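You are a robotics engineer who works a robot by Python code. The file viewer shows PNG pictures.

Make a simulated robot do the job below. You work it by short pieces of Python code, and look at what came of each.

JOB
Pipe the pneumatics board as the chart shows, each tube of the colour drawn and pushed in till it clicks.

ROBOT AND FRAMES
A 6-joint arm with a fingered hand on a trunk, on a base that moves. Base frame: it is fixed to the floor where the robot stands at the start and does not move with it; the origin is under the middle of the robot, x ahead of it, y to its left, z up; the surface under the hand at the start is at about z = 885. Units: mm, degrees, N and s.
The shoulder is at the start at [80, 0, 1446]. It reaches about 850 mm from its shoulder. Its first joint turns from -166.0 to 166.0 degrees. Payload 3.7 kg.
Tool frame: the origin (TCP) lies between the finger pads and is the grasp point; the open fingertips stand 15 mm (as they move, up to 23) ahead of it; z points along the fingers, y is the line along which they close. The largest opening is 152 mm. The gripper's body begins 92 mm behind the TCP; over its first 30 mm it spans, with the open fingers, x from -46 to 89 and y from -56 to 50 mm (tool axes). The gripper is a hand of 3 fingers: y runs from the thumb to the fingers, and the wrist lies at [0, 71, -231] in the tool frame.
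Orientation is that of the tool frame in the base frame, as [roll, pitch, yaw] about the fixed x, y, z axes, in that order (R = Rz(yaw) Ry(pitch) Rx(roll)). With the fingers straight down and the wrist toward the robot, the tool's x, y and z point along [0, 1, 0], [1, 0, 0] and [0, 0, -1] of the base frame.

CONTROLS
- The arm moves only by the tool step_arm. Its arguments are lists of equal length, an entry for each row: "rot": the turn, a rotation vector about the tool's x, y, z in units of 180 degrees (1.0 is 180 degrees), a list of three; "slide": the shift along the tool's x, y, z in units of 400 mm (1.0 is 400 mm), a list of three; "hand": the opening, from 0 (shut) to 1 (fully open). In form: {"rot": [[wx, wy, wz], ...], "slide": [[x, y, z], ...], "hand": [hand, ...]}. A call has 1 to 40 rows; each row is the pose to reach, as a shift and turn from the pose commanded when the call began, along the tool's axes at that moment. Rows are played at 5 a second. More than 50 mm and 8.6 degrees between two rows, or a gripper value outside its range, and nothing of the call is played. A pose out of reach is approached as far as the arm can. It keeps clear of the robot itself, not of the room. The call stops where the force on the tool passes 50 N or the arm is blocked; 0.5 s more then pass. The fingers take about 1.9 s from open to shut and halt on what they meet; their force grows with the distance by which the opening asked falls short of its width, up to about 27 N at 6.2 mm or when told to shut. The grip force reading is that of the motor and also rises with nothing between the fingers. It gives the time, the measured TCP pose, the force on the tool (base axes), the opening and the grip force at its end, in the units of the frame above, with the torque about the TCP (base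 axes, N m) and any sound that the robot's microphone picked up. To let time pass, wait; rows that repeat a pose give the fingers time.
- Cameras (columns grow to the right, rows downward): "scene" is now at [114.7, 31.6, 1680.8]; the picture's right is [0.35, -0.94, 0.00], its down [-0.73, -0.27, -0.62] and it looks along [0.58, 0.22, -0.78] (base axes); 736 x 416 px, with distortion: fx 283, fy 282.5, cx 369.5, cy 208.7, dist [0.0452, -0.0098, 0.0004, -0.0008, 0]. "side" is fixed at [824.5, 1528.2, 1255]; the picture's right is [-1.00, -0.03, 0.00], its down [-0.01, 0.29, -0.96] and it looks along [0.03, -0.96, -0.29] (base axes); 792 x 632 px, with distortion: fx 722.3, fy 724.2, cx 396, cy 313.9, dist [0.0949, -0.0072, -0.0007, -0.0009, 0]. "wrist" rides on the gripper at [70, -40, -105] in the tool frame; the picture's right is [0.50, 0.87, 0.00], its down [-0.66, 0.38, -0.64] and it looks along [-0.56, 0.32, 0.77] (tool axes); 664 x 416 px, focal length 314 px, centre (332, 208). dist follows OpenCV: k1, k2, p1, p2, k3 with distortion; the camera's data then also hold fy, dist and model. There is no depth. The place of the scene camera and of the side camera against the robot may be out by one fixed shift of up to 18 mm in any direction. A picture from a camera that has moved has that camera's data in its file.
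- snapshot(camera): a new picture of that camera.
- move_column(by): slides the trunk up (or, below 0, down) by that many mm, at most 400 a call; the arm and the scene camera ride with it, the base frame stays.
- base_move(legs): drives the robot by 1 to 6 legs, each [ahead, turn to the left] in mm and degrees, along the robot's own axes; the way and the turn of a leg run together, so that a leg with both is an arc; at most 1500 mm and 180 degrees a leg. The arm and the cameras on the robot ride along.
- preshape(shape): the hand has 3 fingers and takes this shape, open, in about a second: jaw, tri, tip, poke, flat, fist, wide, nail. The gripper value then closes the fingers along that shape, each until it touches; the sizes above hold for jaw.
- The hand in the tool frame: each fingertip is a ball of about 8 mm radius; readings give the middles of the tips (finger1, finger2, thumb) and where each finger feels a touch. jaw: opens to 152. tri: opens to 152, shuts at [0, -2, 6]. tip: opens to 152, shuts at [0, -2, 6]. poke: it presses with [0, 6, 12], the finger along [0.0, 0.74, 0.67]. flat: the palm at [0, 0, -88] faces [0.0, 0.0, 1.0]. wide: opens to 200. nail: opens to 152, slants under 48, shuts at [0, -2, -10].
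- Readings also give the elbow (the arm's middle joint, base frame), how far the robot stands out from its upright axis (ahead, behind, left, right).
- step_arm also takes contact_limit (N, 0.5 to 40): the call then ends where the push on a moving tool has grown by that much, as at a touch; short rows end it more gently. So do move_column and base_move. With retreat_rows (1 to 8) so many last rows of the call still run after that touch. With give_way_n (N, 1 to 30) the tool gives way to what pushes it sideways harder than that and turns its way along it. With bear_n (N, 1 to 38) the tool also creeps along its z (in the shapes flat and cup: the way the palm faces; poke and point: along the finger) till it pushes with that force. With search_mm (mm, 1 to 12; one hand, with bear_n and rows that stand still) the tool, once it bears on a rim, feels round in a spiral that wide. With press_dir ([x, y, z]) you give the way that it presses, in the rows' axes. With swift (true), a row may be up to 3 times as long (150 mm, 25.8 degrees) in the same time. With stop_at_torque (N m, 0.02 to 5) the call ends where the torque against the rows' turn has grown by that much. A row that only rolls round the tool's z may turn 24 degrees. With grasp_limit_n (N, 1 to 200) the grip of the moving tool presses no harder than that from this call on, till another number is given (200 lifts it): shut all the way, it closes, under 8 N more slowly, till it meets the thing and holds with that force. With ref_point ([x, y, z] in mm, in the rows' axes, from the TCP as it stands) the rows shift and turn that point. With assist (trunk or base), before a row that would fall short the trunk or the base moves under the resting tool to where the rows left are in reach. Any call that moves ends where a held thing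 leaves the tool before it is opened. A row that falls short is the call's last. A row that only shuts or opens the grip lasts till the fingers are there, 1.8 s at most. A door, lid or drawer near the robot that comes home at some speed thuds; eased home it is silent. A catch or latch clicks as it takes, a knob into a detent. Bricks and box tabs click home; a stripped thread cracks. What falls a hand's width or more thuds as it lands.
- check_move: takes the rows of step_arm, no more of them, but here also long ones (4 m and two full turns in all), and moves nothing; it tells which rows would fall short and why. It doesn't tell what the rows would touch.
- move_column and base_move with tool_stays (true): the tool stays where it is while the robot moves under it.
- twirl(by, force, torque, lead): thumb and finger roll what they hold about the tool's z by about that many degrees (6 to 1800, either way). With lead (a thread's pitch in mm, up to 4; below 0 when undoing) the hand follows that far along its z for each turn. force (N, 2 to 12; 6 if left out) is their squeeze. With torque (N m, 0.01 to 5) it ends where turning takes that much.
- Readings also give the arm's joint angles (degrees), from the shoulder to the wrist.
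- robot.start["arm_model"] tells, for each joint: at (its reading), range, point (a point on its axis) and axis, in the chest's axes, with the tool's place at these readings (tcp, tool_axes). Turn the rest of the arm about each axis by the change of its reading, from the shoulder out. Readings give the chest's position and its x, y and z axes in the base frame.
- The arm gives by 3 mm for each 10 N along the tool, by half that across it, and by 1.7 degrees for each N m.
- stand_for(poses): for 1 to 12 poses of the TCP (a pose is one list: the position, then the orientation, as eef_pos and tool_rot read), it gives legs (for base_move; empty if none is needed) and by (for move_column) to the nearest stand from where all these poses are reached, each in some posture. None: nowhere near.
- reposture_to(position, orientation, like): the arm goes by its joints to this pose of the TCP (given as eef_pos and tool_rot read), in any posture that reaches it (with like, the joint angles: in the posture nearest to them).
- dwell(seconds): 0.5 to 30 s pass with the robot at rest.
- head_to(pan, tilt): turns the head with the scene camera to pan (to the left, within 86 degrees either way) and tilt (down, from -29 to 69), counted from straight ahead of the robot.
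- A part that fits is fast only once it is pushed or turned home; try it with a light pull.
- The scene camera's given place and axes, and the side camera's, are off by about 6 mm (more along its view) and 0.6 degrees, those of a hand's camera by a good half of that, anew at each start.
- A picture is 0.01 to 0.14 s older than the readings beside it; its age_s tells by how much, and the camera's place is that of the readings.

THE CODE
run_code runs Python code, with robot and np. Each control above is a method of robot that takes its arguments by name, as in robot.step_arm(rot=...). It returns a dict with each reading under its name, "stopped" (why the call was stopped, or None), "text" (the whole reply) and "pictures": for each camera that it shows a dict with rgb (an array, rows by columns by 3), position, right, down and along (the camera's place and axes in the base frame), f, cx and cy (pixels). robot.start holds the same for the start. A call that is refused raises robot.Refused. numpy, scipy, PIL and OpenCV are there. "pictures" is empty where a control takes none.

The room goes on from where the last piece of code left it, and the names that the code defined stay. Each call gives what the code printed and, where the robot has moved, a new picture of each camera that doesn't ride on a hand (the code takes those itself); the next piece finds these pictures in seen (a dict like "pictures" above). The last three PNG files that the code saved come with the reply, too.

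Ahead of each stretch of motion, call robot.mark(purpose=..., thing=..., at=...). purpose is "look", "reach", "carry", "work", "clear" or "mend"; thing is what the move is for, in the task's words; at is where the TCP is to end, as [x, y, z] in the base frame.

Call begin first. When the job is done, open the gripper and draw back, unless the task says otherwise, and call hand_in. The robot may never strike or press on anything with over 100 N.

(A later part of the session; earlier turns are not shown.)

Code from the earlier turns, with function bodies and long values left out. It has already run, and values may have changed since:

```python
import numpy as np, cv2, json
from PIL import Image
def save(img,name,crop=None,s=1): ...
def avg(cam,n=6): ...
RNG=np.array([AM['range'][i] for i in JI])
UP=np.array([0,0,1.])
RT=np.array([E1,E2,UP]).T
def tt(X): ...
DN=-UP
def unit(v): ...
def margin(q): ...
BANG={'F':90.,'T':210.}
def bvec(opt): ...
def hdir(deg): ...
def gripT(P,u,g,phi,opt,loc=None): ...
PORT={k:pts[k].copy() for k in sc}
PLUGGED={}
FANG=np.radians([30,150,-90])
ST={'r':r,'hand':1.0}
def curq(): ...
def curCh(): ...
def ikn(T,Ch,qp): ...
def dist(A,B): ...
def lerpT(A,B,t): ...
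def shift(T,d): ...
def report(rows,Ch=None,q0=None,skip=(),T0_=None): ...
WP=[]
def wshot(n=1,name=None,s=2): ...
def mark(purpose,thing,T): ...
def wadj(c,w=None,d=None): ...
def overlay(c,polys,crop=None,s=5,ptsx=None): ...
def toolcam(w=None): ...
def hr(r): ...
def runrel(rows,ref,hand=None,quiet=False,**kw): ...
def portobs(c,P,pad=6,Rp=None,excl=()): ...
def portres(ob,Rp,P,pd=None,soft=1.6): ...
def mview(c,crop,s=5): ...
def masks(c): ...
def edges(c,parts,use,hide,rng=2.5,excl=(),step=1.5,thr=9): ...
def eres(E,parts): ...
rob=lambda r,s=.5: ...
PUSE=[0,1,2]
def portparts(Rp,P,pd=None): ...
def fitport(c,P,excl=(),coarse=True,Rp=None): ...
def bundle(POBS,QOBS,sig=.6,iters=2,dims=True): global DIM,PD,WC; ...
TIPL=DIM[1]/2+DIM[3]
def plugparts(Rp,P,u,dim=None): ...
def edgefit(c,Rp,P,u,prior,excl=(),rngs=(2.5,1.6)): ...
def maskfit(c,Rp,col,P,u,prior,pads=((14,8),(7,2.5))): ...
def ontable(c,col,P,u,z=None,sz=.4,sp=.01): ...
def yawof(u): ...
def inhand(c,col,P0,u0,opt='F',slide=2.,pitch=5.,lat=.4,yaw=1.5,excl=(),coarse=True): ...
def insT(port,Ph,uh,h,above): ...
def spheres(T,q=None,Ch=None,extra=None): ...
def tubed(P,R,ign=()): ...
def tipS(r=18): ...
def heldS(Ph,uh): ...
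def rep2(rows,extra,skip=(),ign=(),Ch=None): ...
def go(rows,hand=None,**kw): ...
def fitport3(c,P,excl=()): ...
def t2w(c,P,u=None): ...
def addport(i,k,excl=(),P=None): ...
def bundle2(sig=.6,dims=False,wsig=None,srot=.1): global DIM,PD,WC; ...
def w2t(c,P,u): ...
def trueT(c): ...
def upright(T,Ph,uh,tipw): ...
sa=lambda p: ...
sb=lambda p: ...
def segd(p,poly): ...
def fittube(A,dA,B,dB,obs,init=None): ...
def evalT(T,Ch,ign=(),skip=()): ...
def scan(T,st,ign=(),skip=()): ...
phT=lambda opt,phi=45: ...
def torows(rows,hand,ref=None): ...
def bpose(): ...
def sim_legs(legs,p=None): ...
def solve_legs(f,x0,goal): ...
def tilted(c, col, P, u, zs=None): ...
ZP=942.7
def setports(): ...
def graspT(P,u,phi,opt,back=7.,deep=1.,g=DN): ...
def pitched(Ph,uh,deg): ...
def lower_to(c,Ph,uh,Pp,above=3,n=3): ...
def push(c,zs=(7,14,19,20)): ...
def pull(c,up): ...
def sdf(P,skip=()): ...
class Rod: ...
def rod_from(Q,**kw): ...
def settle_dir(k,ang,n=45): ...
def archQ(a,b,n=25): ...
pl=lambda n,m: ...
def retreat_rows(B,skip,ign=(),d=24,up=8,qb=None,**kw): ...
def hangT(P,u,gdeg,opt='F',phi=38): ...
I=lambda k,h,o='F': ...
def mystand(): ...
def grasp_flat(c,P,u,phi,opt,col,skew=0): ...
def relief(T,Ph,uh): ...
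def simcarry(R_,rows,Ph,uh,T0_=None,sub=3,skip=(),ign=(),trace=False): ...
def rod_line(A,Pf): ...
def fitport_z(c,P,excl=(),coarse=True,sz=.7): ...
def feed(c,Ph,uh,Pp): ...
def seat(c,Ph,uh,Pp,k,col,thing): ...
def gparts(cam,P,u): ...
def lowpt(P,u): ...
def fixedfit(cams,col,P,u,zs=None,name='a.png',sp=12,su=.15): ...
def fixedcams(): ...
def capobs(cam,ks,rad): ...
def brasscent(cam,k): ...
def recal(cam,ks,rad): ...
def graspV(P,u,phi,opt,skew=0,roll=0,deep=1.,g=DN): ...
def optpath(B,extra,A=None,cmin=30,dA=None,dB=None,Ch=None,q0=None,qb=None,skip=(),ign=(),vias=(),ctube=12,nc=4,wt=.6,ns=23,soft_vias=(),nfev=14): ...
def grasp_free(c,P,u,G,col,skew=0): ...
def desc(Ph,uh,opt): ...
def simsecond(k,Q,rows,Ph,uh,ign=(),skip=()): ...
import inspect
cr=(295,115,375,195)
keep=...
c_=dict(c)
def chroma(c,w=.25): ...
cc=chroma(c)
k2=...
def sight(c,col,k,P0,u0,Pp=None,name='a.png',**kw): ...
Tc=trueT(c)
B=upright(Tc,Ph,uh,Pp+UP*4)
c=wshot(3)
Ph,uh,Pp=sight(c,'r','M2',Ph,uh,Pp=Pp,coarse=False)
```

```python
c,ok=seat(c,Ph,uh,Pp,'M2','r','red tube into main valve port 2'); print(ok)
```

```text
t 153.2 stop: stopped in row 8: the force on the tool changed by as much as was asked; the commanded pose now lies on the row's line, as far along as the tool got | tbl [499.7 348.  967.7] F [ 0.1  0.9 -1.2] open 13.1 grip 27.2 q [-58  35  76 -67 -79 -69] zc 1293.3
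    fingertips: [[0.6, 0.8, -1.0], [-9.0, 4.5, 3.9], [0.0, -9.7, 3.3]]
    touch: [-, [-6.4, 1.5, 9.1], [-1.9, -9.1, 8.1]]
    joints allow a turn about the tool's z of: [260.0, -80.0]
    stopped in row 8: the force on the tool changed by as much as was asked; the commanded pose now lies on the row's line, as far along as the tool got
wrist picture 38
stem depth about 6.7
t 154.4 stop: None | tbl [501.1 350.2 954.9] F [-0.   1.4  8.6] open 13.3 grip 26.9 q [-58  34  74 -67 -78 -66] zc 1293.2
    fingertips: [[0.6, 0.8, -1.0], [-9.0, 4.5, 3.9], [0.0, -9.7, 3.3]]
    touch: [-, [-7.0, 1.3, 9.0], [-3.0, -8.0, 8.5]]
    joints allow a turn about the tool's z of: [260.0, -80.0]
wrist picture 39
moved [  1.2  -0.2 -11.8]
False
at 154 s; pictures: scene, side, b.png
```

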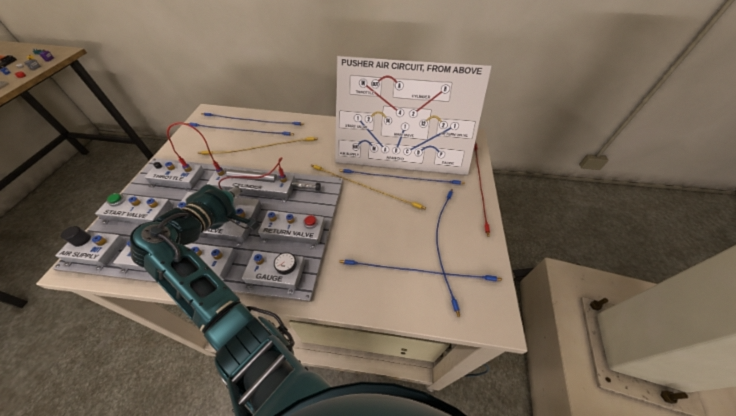

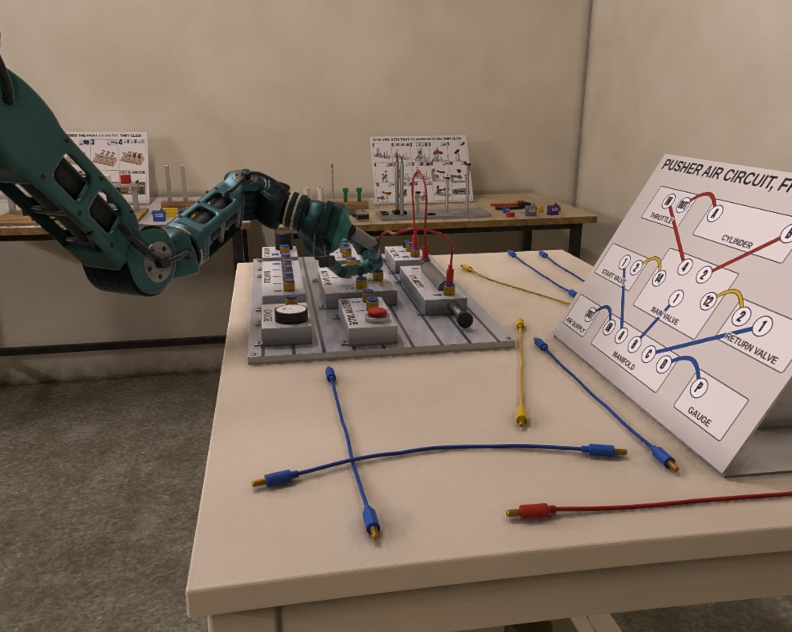

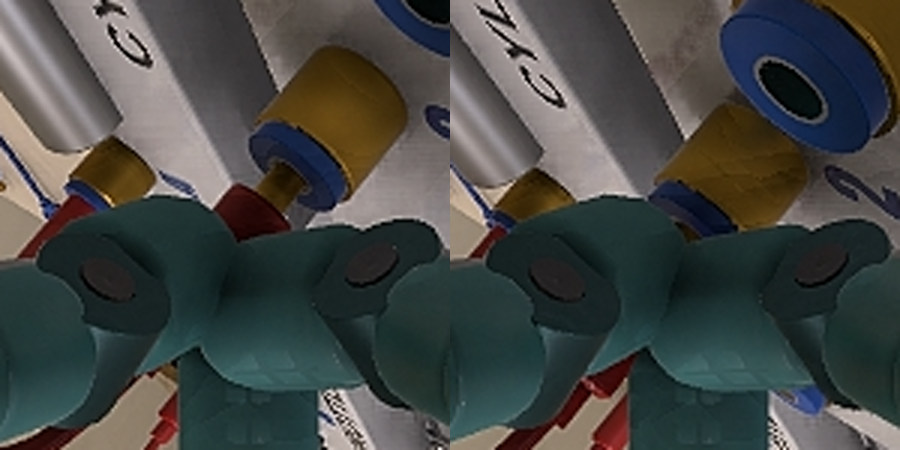

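```python
c=wshot(4); cr=(255,100,405,250)
Pp2,e,n=fitport_z(c,Pp,[],coarse=False); print(tt(Pp2),e,n)
ims=[overlay(c,[],cr,5)]
pa=[]
for dep in (7,13):
    P_=Pp+UP*(TIPL-dep); pa.append(plugparts(wadj(c),P_,DN))
ims.append(overlay(c,pa[0][:3],cr,5))
Image.fromarray(np.concatenate(ims,1)).save('a.png')
s=avg('side',6); save(s['rgb'],'b.png',(330,190,490,310),8)
Tc=trueT(c); print('pinch z above port', (Tc[:3,:3]@np.array([-5,-3.4,8.8])+Tc[:3,3]-Pp)@RT); print(ST['r']['text'])
```

```text
wrist picture 40
[488.2 346.8 942.2] 0.2425220267884356 76
pinch z above port [ 4.9 -0.6 11.5]
clock: 154.4
eef_pos: [905.4, 305.3, 954.9]
tool_rot: [-154.3, 45.4, 71.1]
ft_force: [-0.3, 1.4, 8.6]
moment: [-0.09, 0.14, -0.06]
opening: 13.3
gripper_force: 26.9
shape: jaw
fingertips: [[0.6, 0.8, -1.0], [-9.0, 4.5, 3.9], [0.0, -9.7, 3.3]]
touch: [-, [-7.0, 1.3, 9.0], [-3.0, -8.0, 8.5]]
joint angles: [-57.6, 34.5, 0.0, 73.5, -67.4, -77.5, -65.6]
elbow: [1193.5, 613.0, 1031.4]
joints allow a turn about the tool's z of: [260.0, -80.0]
trunk travel left (down, up): [-654.0, 186.0]
robot x, y, heading: [1346.2, 834.6, -168.5]
stands out: [563.0, 268.0, 474.0, 304.0]
chest position: [1349.1, 837.4, 1293.2]
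chest axes: [[-0.9792, -0.2029, 0.001], [0.2029, -0.9792, 0.0011], [0.0008, 0.0013, 1.0]]
head pan, tilt: [8.0, 52.1]
at 154 s; pictures: a.png, b.png
```

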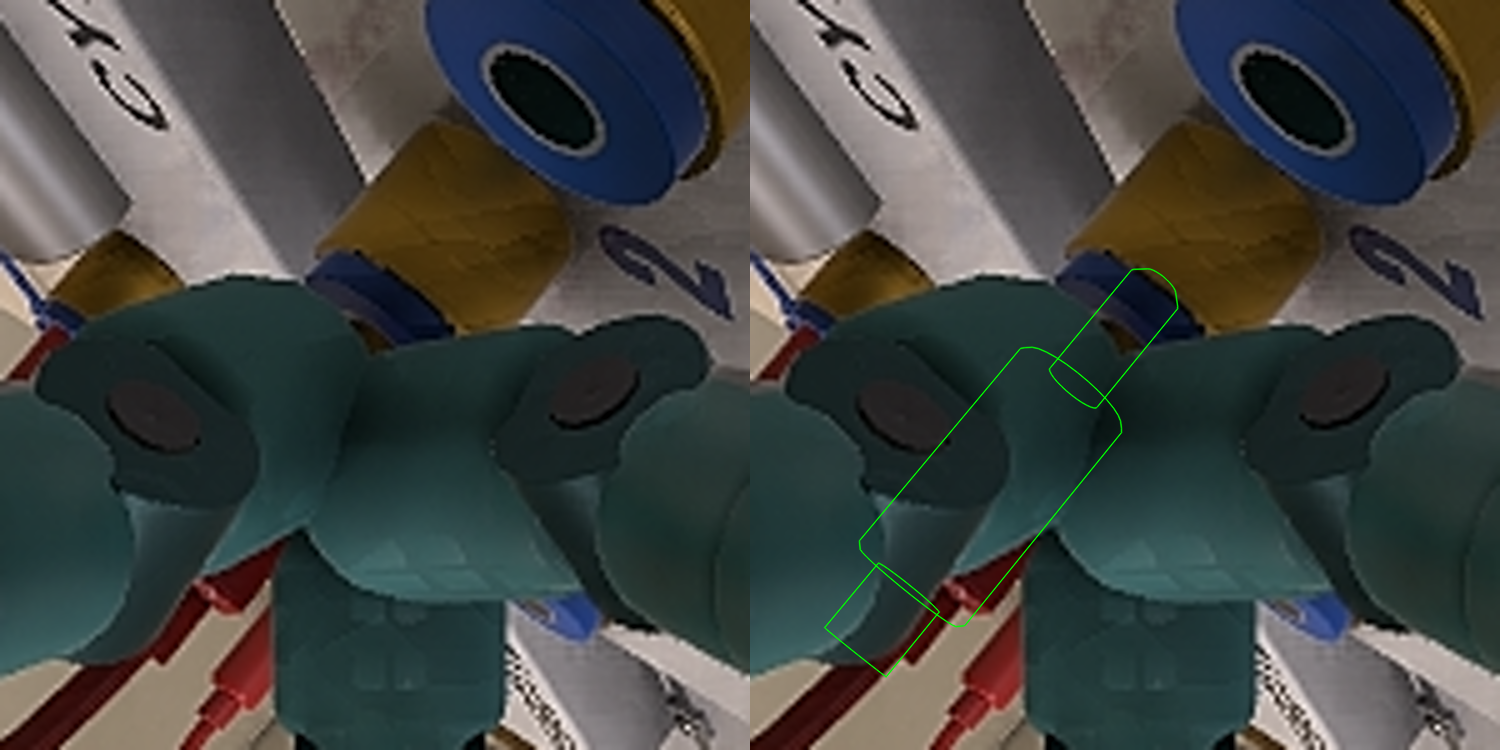

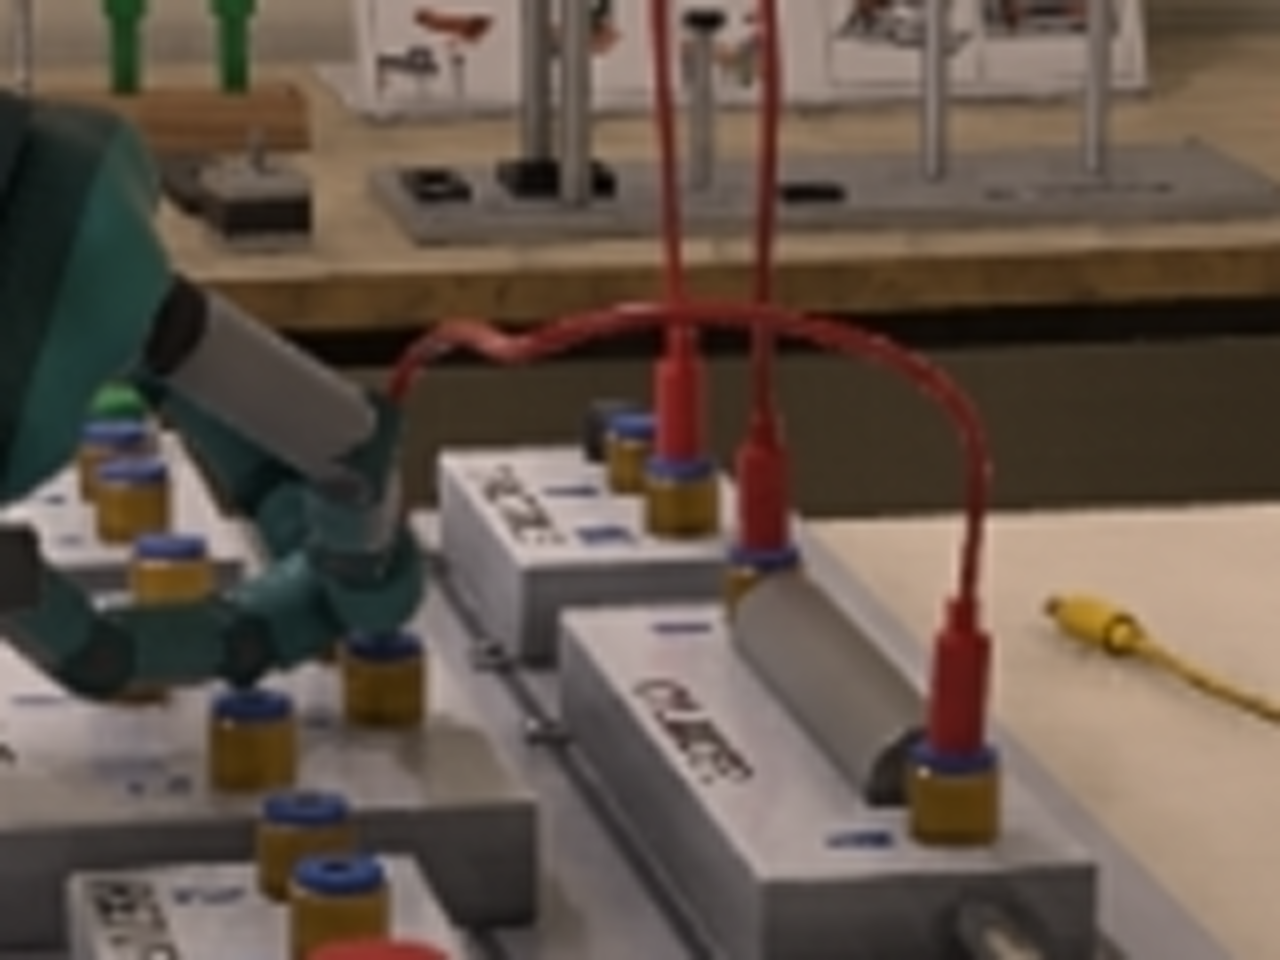

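```python
ref=shift(trueT(WP[38]),DN*20); print(tt(ref[:3,3]),tt(trueT(c)[:3,3]))
zt=ref[:3,2].copy(); zt[2]=0; gdir=unit(zt); print('h',yawof(gdir))
Pst=Pp+UP*(TIPL-7.5)
G=graspT(Pst,DN,43,'T',back=7.5,deep=1.2,g=gdir); print(tt(G[:3,3]),dist(ref,G),evalT(G,curCh(),ign=('r2',)))
r1=shift(ref,UP*5); r2=shift(ref,UP*9); r3=shift(ref,UP*12)
rows=[r1,r2,r3,lerpT(r3,G,.4),lerpT(r3,G,.8),G]
mark('mend','red tube: grip the sleeve anew, it slid in the fingers',G)
r=runrel(rows,ref,[0,hr(20),hr(20),hr(20),hr(20),hr(20)])
c=wshot(4)
Pp2,e,n=fitport_z(c,Pp,[],coarse=False); print(tt(Pp2),e,n)
Image.fromarray(np.concatenate([overlay(c,[],cr,5),overlay(c,plugparts(wadj(c),Pst,DN)[:3],cr,5)],1)).save('a.png')
```

```text
[500.8 349.5 946.8] [501.9 349.4 955. ]
h -154.94398041892526
[497.3 351.1 969.1] (np.float64(22.670214911793163), np.float64(9.616890008118471)) (37, 28, 118)
t 155.9 stop: None | tbl [495.  351.6 972.2] F [ 0.2  0.5 -0.3] open 24.7 grip 0.1 q [-56  38  75 -62 -78 -82] zc 1292.4
    fingertips: [[16.6, 10.0, 6.4], [-16.8, 11.2, 6.3], [0.3, -20.2, 6.2]]
    joints allow a turn about the tool's z of: [270.0, -70.0]
wrist picture 41
[486.2 347.  942.6] 0.21374136459360216 81
at 156 s; pictures: scene, side, a.png
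```

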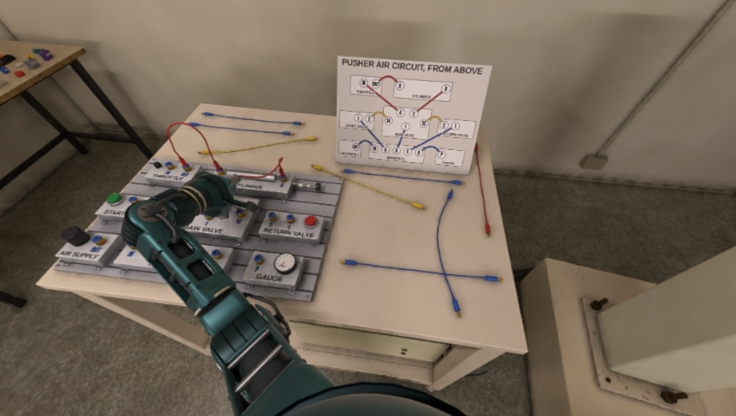

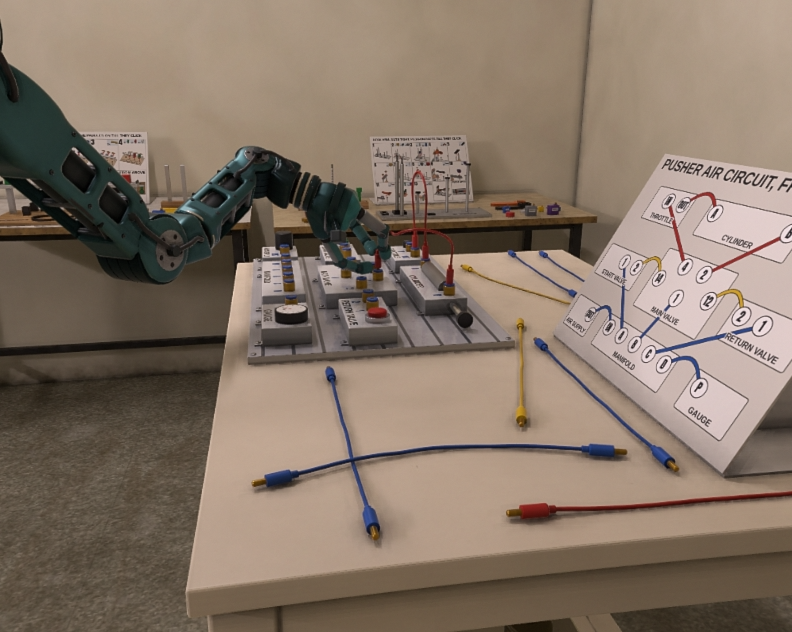

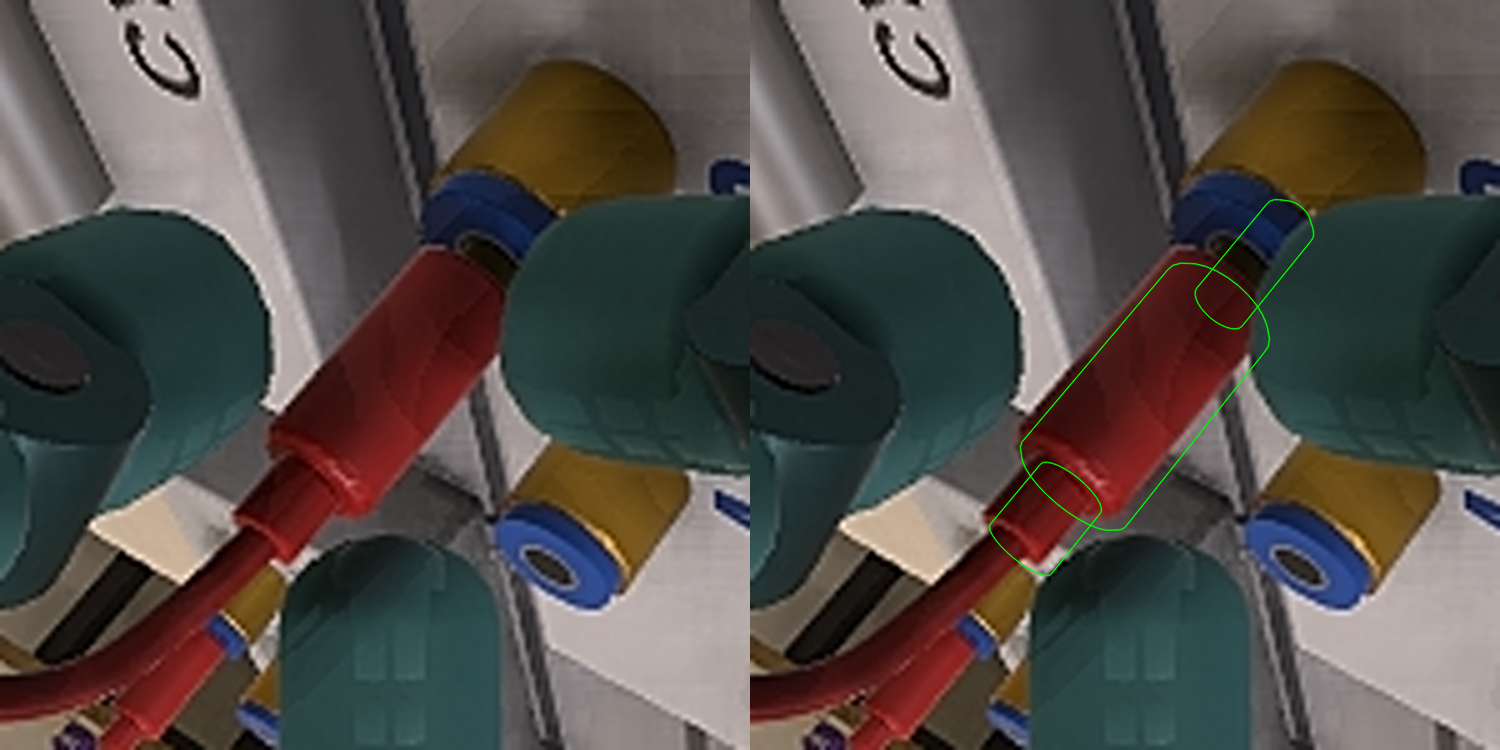

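```python
def standing(c,col,Pp,dep=8):
    PUSE[:]=[0,1,2]; Rp=wadj(c); P=Pp+UP*(TIPL-dep); u=DN.copy()
    def pr(P,u):
        x=P+u*((Pp[2]-2-P[2])/u[2]); return np.r_[(x-Pp)[:2]/.35,u[:2]/.06]
    cc=chroma(c); P,u=maskfit(c,Rp,col,P,u,lambda P,u:pr(P,u)*2); P,u,e,n,sd_=edgefit(cc,Rp,P,u,pr,excl=()); PUSE[:]=[0,1]
    print('standing plug',tt(P),'tilt',np.degrees(u@RT)[:2],'depth %.1f err %.2f n %d'%(Pp[2]-(P+u*TIPL)[2],e,n)); return P,u
Ps,us=standing(c,'r',Pp2)
Image.fromarray(np.concatenate([overlay(c,[],cr,5),overlay(c,plugparts(wadj(c),Ps,us)[:3],cr,5)],1)).save('a.png')
Tc=trueT(c); Ph_,uh_=w2t(c,Ps,us); desc(Ph_,uh_,'T')
G=graspT(Pp2+UP*(Ps[2]-Pp2[2]),DN,42,'T',back=8,deep=1.2,g=gdir); print((G[:3,3]-Tc[:3,3])@RT,dist(Tc,G))
```

```text
standing plug [485.8 346.6 958.8] tilt [0.9 1.1] depth 8.4 err 0.12 n 95
skew 0.7 phi 44.1 lat -0.5 back 11.1 deep 1.1
[ 0.5 -0.4 -2.7] (np.float64(2.7370425932279634), np.float64(0.8335079783446937))
at 156 s; pictures: a.png
```

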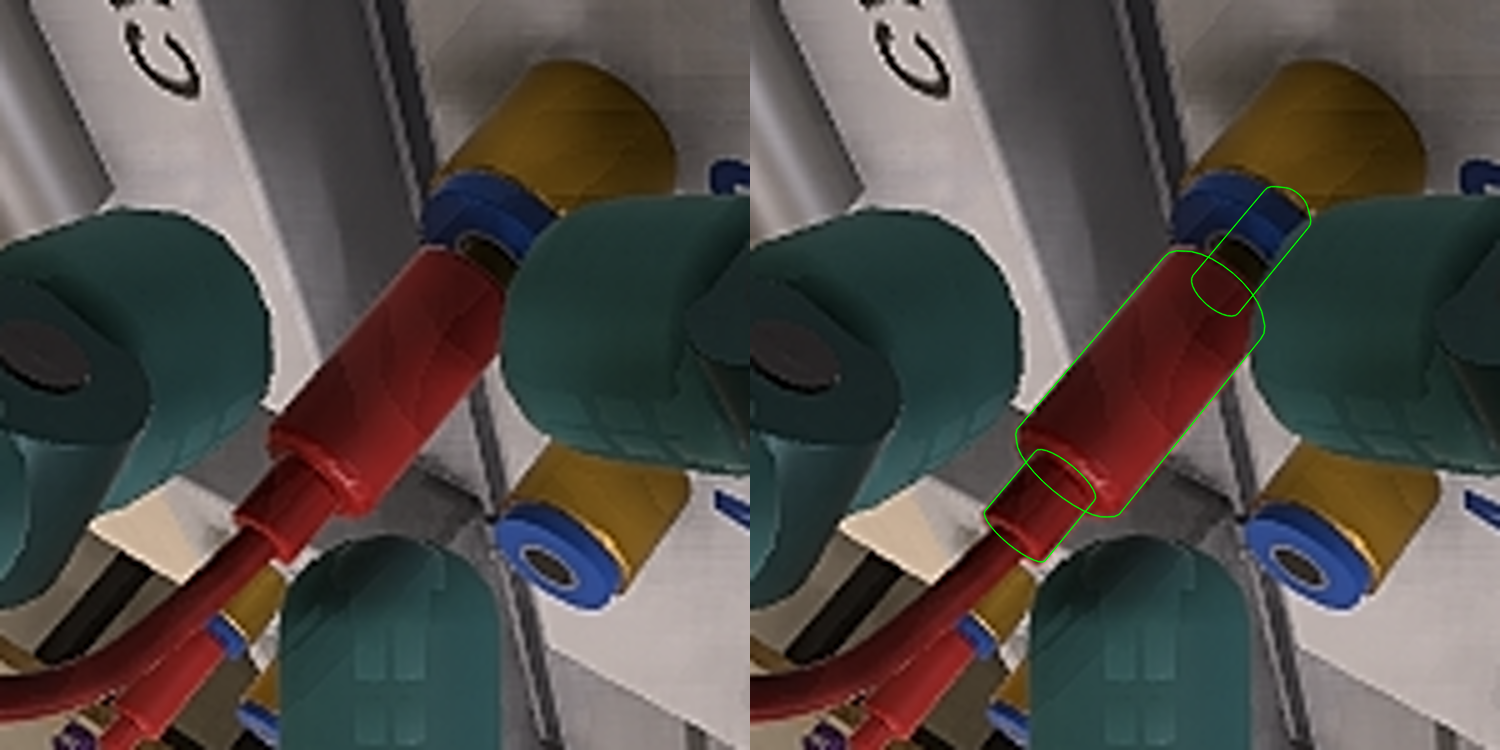

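```python
mark('mend','red tube: pinch the sleeve anew',G)
r=runrel([lerpT(Tc,G,.6),G,G,G],Tc,[hr(19),hr(15),0,0])
c=wshot(2); ims=[overlay(c,[],(250,90,400,240),3)]
mark('work','red tube into main valve port 2',Pp+UP*18)
z0=trueT(c)[2,3]; c,r=push(c,(7,14,18,19)); ims.append(overlay(c,[],(250,90,400,240),3)); print(r['text'][-200:])
if 'snap' in r['text'] or 'click' in r['text']:
    defl=19-(z0-trueT(c)[2,3]); c,r=pull(c,defl+4); ims.append(overlay(c,[],(250,90,400,240),3)); PLUGGED['M2']='r'
Image.fromarray(np.concatenate(ims,1)).save('b.png')
```

```text
t 157.4 stop: None | tbl [496.7 350.4 968.8] F [ 3.7  2.2 -0.4] open 10.1 grip 5.1 q [-56  38  74 -62 -79 -82] zc 1293.8
    mean force: [1.54, 0.61, 0.0]
    fingertips: [[5.5, 3.3, 5.6], [-10.4, 5.9, 4.8], [0.1, -15.7, 6.0]]
    touch: [[3.0, 0.8, 13.2], [-8.0, 0.8, 7.3], [-3.6, -11.5, 6.8]]
    joints allow a turn about the tool's z of: [270.0, -70.0]
wrist picture 42
t 158.7 stop: None | tbl [499.2 350.6 954. ] F [4.2 3.2 4.7] open 10.8 grip 5.1 q [-56  38  72 -62 -78 -78] zc 1293.5
    fingertips: [[3.1, 0.9, 2.8], [-10.0, 4.6, 4.7], [-0.4, -14.1, 5.8]]
    touch: [-, -, [-3.8, -9.2, 7.4]]
    joints allow a turn about the tool's z of: [270.0, -70.0]
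wrist picture 43
moved [ -0.2  -0.2 -15.2]

stands out: [570.0, 268.0, 476.0, 304.0]
chest position: [1350.6, 837.0, 1293.5]
chest axes: [[-0.9792, -0.2031, 0.0015], [0.2031, -0.9792, 0.0009], [0.0013, 0.0012, 1.0]]
head pan, tilt: [8.0, 52.1]
at 159 s; pictures: scene, side, b.png
```

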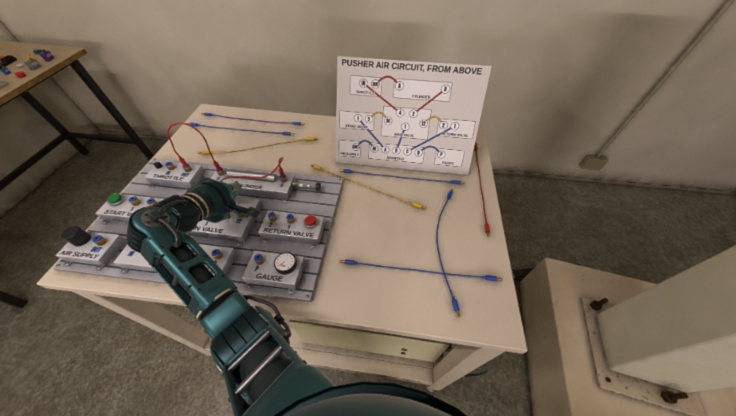

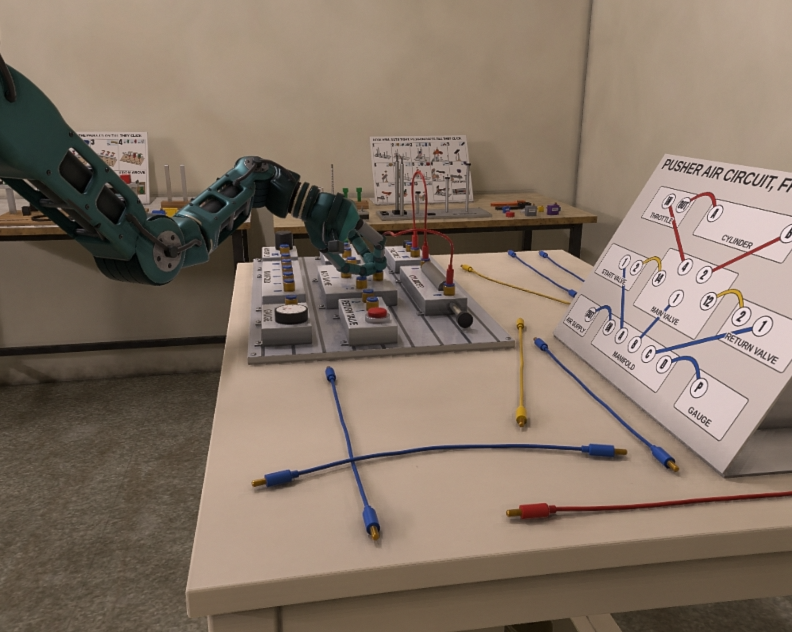

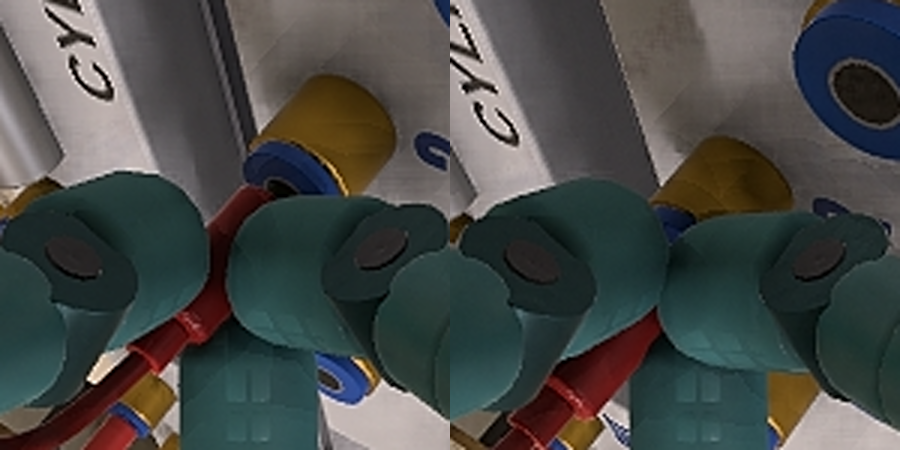

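```python
for i,w in enumerate(WP):
    if 'tips' in w:
        T=trueT(w); print(i,tt(T[:3,3]).round().astype(int).tolist(),'z-tilt %.0f'%np.degrees(np.arccos(-T[2,2])),w['tips'].tolist())
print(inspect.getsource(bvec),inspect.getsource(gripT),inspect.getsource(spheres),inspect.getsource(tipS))
```

```text
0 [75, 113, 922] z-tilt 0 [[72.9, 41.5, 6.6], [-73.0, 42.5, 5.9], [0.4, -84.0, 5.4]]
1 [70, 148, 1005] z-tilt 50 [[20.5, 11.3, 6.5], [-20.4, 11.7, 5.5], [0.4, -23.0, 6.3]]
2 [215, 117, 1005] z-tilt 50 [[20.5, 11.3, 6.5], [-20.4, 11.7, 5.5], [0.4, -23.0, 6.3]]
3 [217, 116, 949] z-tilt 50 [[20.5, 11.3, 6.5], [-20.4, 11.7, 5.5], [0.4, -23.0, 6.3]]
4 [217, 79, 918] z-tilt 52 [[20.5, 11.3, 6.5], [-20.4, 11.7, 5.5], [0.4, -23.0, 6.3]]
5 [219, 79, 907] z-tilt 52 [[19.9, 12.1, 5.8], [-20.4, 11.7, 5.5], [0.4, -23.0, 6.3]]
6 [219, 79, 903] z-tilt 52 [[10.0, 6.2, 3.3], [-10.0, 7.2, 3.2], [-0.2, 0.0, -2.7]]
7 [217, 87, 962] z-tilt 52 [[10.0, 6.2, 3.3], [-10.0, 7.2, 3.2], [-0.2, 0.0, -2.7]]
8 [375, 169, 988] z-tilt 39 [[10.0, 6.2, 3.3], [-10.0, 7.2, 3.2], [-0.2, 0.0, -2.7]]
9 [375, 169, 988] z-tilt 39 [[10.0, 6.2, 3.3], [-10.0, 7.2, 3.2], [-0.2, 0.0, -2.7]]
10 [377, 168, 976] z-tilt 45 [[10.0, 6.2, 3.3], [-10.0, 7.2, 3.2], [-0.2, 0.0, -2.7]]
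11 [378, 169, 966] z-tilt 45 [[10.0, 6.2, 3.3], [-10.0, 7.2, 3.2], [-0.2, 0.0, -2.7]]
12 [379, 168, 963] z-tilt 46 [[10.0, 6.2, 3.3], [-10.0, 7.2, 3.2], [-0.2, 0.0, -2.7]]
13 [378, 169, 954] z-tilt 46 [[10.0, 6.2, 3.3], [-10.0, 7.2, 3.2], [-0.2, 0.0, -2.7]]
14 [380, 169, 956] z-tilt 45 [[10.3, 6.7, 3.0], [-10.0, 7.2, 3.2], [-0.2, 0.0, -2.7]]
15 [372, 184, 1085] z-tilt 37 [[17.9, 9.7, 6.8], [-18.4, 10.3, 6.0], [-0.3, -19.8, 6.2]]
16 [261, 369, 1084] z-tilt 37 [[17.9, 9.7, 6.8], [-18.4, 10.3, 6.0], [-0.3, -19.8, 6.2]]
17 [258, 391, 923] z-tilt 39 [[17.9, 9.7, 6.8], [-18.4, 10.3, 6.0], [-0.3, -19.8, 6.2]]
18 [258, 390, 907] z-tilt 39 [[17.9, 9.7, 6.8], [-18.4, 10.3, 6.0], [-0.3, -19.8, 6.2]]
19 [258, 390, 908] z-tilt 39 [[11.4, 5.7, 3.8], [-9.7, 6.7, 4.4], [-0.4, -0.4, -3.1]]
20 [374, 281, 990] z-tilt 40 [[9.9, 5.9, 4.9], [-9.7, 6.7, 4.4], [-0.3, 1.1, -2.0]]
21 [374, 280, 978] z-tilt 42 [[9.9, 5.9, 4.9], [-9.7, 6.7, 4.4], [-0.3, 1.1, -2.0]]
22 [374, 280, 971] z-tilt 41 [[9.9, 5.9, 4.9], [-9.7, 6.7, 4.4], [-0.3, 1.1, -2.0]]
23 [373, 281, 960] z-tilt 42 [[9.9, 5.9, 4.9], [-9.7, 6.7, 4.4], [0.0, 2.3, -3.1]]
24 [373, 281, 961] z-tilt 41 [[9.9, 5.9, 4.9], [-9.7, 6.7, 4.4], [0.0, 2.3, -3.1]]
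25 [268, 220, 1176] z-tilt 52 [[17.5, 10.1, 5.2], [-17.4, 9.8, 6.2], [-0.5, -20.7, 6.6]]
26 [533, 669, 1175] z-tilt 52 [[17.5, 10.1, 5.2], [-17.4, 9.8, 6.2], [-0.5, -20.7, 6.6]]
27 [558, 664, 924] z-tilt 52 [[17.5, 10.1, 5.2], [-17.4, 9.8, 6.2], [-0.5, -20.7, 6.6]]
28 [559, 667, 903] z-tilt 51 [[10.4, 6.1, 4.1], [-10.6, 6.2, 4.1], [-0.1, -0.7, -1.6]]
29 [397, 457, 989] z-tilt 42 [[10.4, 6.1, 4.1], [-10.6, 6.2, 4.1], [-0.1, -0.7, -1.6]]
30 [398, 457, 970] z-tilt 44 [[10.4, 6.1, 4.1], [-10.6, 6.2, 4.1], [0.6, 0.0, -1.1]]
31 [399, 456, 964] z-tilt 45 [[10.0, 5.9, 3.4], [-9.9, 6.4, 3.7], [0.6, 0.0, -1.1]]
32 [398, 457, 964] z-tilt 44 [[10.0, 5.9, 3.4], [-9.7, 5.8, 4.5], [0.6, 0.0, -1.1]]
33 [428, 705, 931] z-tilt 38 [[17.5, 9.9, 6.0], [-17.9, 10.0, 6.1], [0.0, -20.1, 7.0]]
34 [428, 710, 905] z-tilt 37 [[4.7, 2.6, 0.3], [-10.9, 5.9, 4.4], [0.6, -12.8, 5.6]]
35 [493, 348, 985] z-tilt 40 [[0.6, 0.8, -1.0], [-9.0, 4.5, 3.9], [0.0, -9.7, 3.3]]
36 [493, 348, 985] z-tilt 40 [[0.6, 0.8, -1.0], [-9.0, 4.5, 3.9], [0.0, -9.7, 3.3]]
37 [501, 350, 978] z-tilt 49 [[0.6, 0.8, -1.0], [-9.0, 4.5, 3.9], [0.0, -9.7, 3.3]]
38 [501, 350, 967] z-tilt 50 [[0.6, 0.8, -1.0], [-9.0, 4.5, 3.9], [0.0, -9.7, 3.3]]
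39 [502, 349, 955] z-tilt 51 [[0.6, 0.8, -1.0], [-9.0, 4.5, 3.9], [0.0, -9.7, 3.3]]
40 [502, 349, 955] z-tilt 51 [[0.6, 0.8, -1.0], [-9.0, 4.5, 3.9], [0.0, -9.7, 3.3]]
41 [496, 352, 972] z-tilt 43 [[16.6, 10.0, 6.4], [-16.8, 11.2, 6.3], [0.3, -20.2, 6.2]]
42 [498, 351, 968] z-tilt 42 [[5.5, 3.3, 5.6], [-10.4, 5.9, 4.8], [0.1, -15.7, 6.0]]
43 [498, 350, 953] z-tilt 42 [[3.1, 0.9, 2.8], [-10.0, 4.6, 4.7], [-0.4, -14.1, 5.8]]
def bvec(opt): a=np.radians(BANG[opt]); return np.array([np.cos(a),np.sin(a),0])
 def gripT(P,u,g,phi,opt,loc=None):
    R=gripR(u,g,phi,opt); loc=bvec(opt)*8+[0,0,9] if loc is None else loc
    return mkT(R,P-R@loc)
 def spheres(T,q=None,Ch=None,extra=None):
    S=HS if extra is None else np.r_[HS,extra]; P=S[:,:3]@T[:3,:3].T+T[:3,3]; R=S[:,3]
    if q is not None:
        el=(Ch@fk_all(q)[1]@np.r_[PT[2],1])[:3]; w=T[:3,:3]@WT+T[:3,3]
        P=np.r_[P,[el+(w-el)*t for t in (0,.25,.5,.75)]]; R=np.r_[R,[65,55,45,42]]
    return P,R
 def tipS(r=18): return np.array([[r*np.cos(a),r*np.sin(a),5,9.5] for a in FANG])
at 159 s; pictures: none, as the robot has not moved
```

```python
print(FANG,BANG)
c=wshot(3); Pp3,e,n=fitport_z(c,Pp,[],coarse=False); print(tt(Pp3),e,n)
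def triT(P,h,phi,opt,back=7.):
    return gripT(P+UP*back,DN,hdir(h),phi,opt,bvec(opt)*.2+[0,0,6.])
for phi in (8,15,22):
    for h in (-175,-155,-135):
        T=triT(Ps,h,phi,'T'); print(phi,h,evalT(T,curCh(),ign=('r2',)),ikn(T,curCh(),curq()).round())
Image.fromarray(np.concatenate([overlay(c,[],cr,5),overlay(c,plugparts(wadj(c),Ps,us)[:3],cr,5)],1)).save('a.png')
```

```text
[ 0.5  2.6 -1.6] {'F': 90.0, 'T': 210.0}
wrist picture 44
[485.4 346.1 942.6] 0.09253267413032518 47
Traceback (most recent call last):
  File "code98", line 7, in <module>
    T=triT(Ps,h,phi,'T'); print(phi,h,evalT(T,curCh(),ign=('r2',)),ikn(T,curCh(),curq()).round())
                                                                   ^^^^^^^^^^^^^^^^^^^^^^^^^^^
AttributeError: 'NoneType' object has no attribute 'round'
at 159 s; pictures: none, as the robot has not moved
```

```python
def ev(T,Ch=None,q0=None,ign=()):
    Ch=curCh() if Ch is None else Ch; q=ikn(T,Ch,curq() if q0 is None else q0)
    if q is None: return None
    P_,R_=spheres(T,q,Ch); return 'm%d c%d t%d'%(margin(q),(sdf(P_)-R_)[[2,3,4,7,8,9,12,13,14]+list(range(15,len(R_)))].min(),tubed(P_,R_,ign).min()),q.round().astype(int).tolist()
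print(RNG)
for opt,phis in (('T',(8,15,22,30)),('F',(15,36))):
  for phi in phis:
    for h in (150,-175,-155,-135,-110):
        print(opt,phi,h,ev(triT(Ps,h,phi,opt),ign=('r2',)))
Image.fromarray(np.concatenate([overlay(c,[],cr,5),overlay(c,plugparts(wadj(c),Ps,us)[:3],cr,5)],1)).save('a.png')
```

```text
[[-164.  164.]
 [ -66.  124.]
 [   2.  147.]
 [-164.  164.]
 [-115.   55.]
 [-172.  172.]]
T 8 150 None
T 8 -175 None
T 8 -155 None
T 8 -135 ('m23 c55 t92', [-48, 61, 44, -36, -79, -116])
T 8 -110 ('m28 c55 t73', [-44, 56, 56, -19, -72, -144])
T 15 150 None
T 15 -175 None
T 15 -155 ('m21 c51 t97', [-51, 61, 42, -46, -86, -94])
T 15 -135 ('m36 c48 t97', [-48, 53, 59, -36, -79, -116])
T 15 -110 ('m28 c48 t80', [-43, 50, 67, -16, -70, -143])
T 22 150 None
T 22 -175 None
T 22 -155 ('m29 c44 t100', [-52, 54, 55, -50, -86, -93])
T 22 -135 ('m38 c40 t100', [-48, 47, 69, -37, -76, -114])
T 22 -110 ('m30 c41 t87', [-42, 45, 74, -13, -67, -142])
T 30 150 None
T 30 -175 ('m14 c39 t94', [-56, 61, 34, -60, -93, -64])
T 30 -155 ('m31 c36 t104', [-53, 47, 64, -54, -83, -90])
T 30 -135 ('m43 c30 t104', [-48, 41, 77, -38, -72, -111])
T 30 -110 ('m31 c32 t92', [-40, 39, 81, -10, -61, -140])
F 15 150 None
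F 15 -175 None
F 15 -155 None
F 15 -135 None
F 15 -110 None
F 36 150 None
F 36 -175 ('m8 c34 t97', [-47, 63, 40, 3, -107, 42])
F 36 -155 ('m2 c30 t106', [-45, 59, 50, 1, -113, 20])
F 36 -135 ('m0 c23 t106', [-42, 58, 53, 0, -114, -4])
F 36 -110 ('m4 c25 t95', [-38, 61, 46, -2, -110, -33])
at 159 s; pictures: a.png
```

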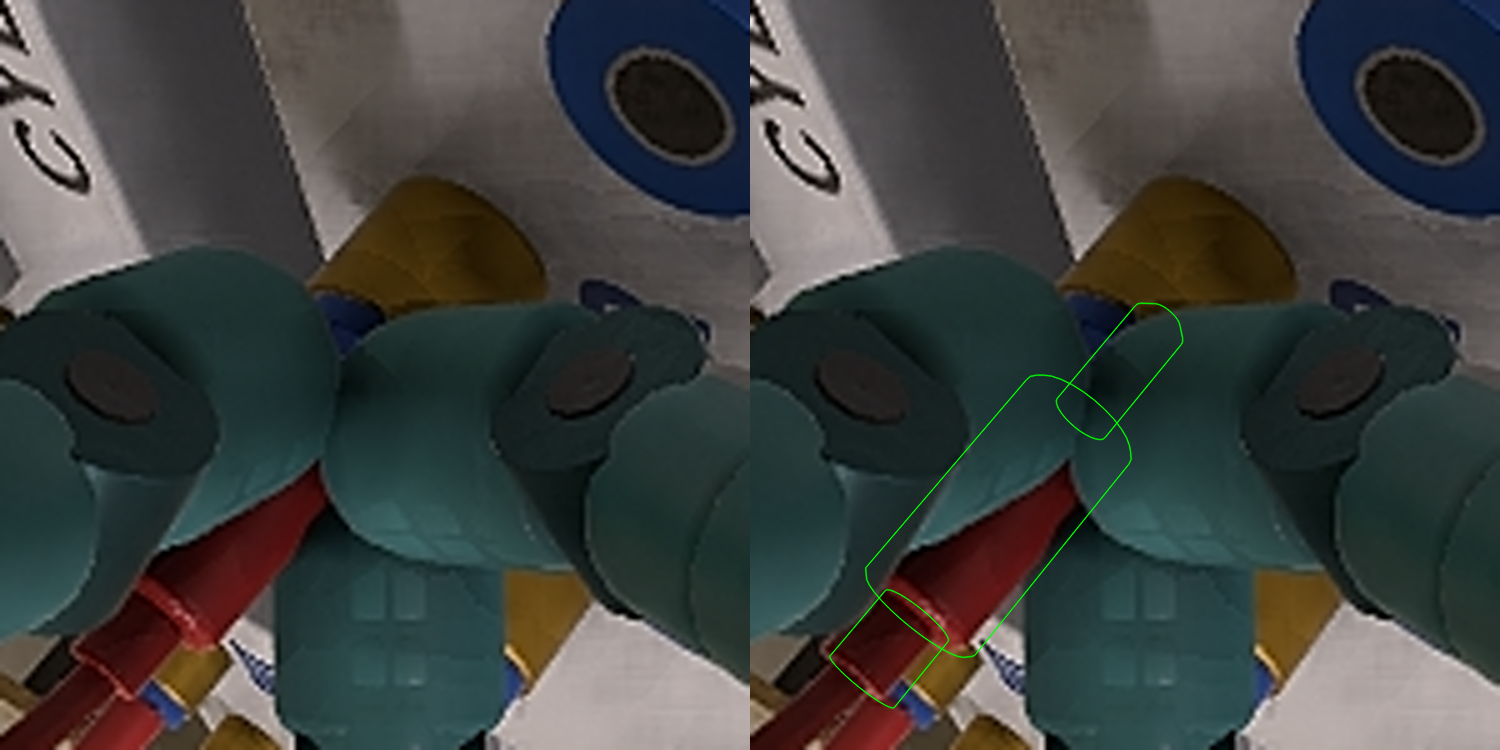

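```python
ref=shift(G,DN*19); G3=triT(Ps,-143,14,'T',back=6.5)
r1=shift(ref,UP*3.5); r2=shift(ref,UP*7)
ts=(.15,.35,.57,.79,.95,1)
rows=[r1,r2]+[lerpT(r2,G3,t) for t in ts]
def tipgap(T,P,u,r=20):
    X=np.array([[r*np.cos(a),r*np.sin(a),6] for a in FANG])@T[:3,:3].T+T[:3,3]; d=X-P; return (np.linalg.norm(d-np.outer(d@u,u),axis=1)-13.9).round(1)
for T in rows: print(tipgap(T,Ps,DN,22),tt(T[:3,3]))
report(rows,T0_=ref)
mark('mend','red tube: grip the sleeve with three fingers',G3)
r=runrel(rows,ref,[hr(22)]*len(rows))
c=wshot(4)
Pp2,e,n=fitport_z(c,Pp,[],coarse=False); print(tt(Pp2),e,n)
Ps,us=standing(c,'r',Pp2,8.6)
Image.fromarray(np.concatenate([overlay(c,[],cr,5),overlay(c,plugparts(wadj(c),Ps,us)[:3],cr,5)],1)).save('a.png')
Tc=trueT(c); G3=triT(Ps,-143,14,'T',back=6.5); print((G3[:3,3]-Tc[:3,3])@RT,dist(Tc,G3))
```

```text
[10.2  5.3  5.1] [496.4 351.5 953.4]
[10.2  5.3  5.1] [496.4 351.5 956.9]
[10.   5.6  4.9] [495.  350.9 959. ]
[9.7 6.2 5.1] [493.2 350.1 961.9]
[9.2 6.8 5.7] [491.1 349.3 965. ]
[8.5 7.4 6.7] [489.  348.4 968.1]
[7.9 7.7 7.6] [487.6 347.8 970.3]
[7.6 7.8 7.8] [487.1 347.6 971. ]
rows 8 min margin 31@7 min clear 7@0 max dq 7 max step [3.8 6.7] end q [ -49   57   51  -41  -82 -107]
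t 160.7 stop: None | tbl [488.3 345.9 972.3] F [ 0.7 -0.2 -1.3] open 27.2 grip 0.1 q [ -50   57   51  -41  -82 -107] zc 1293.6
    fingertips: [[19.4, 11.3, 6.1], [-18.9, 10.6, 5.6], [0.0, -22.2, 6.4]]
    joints allow a turn about the tool's z of: [20.0, -60.0]
wrist picture 45
[485.2 346.5 942.4] 0.2118726434173368 97
standing plug [484.3 345.7 957.1] tilt [2.5 2.6] depth 9.8 err 0.11 n 88
[-1.2  1.5 -1.6] (np.float64(2.433332134593876), np.float64(0.4770890082536548))
at 161 s; pictures: scene, side, a.png
```

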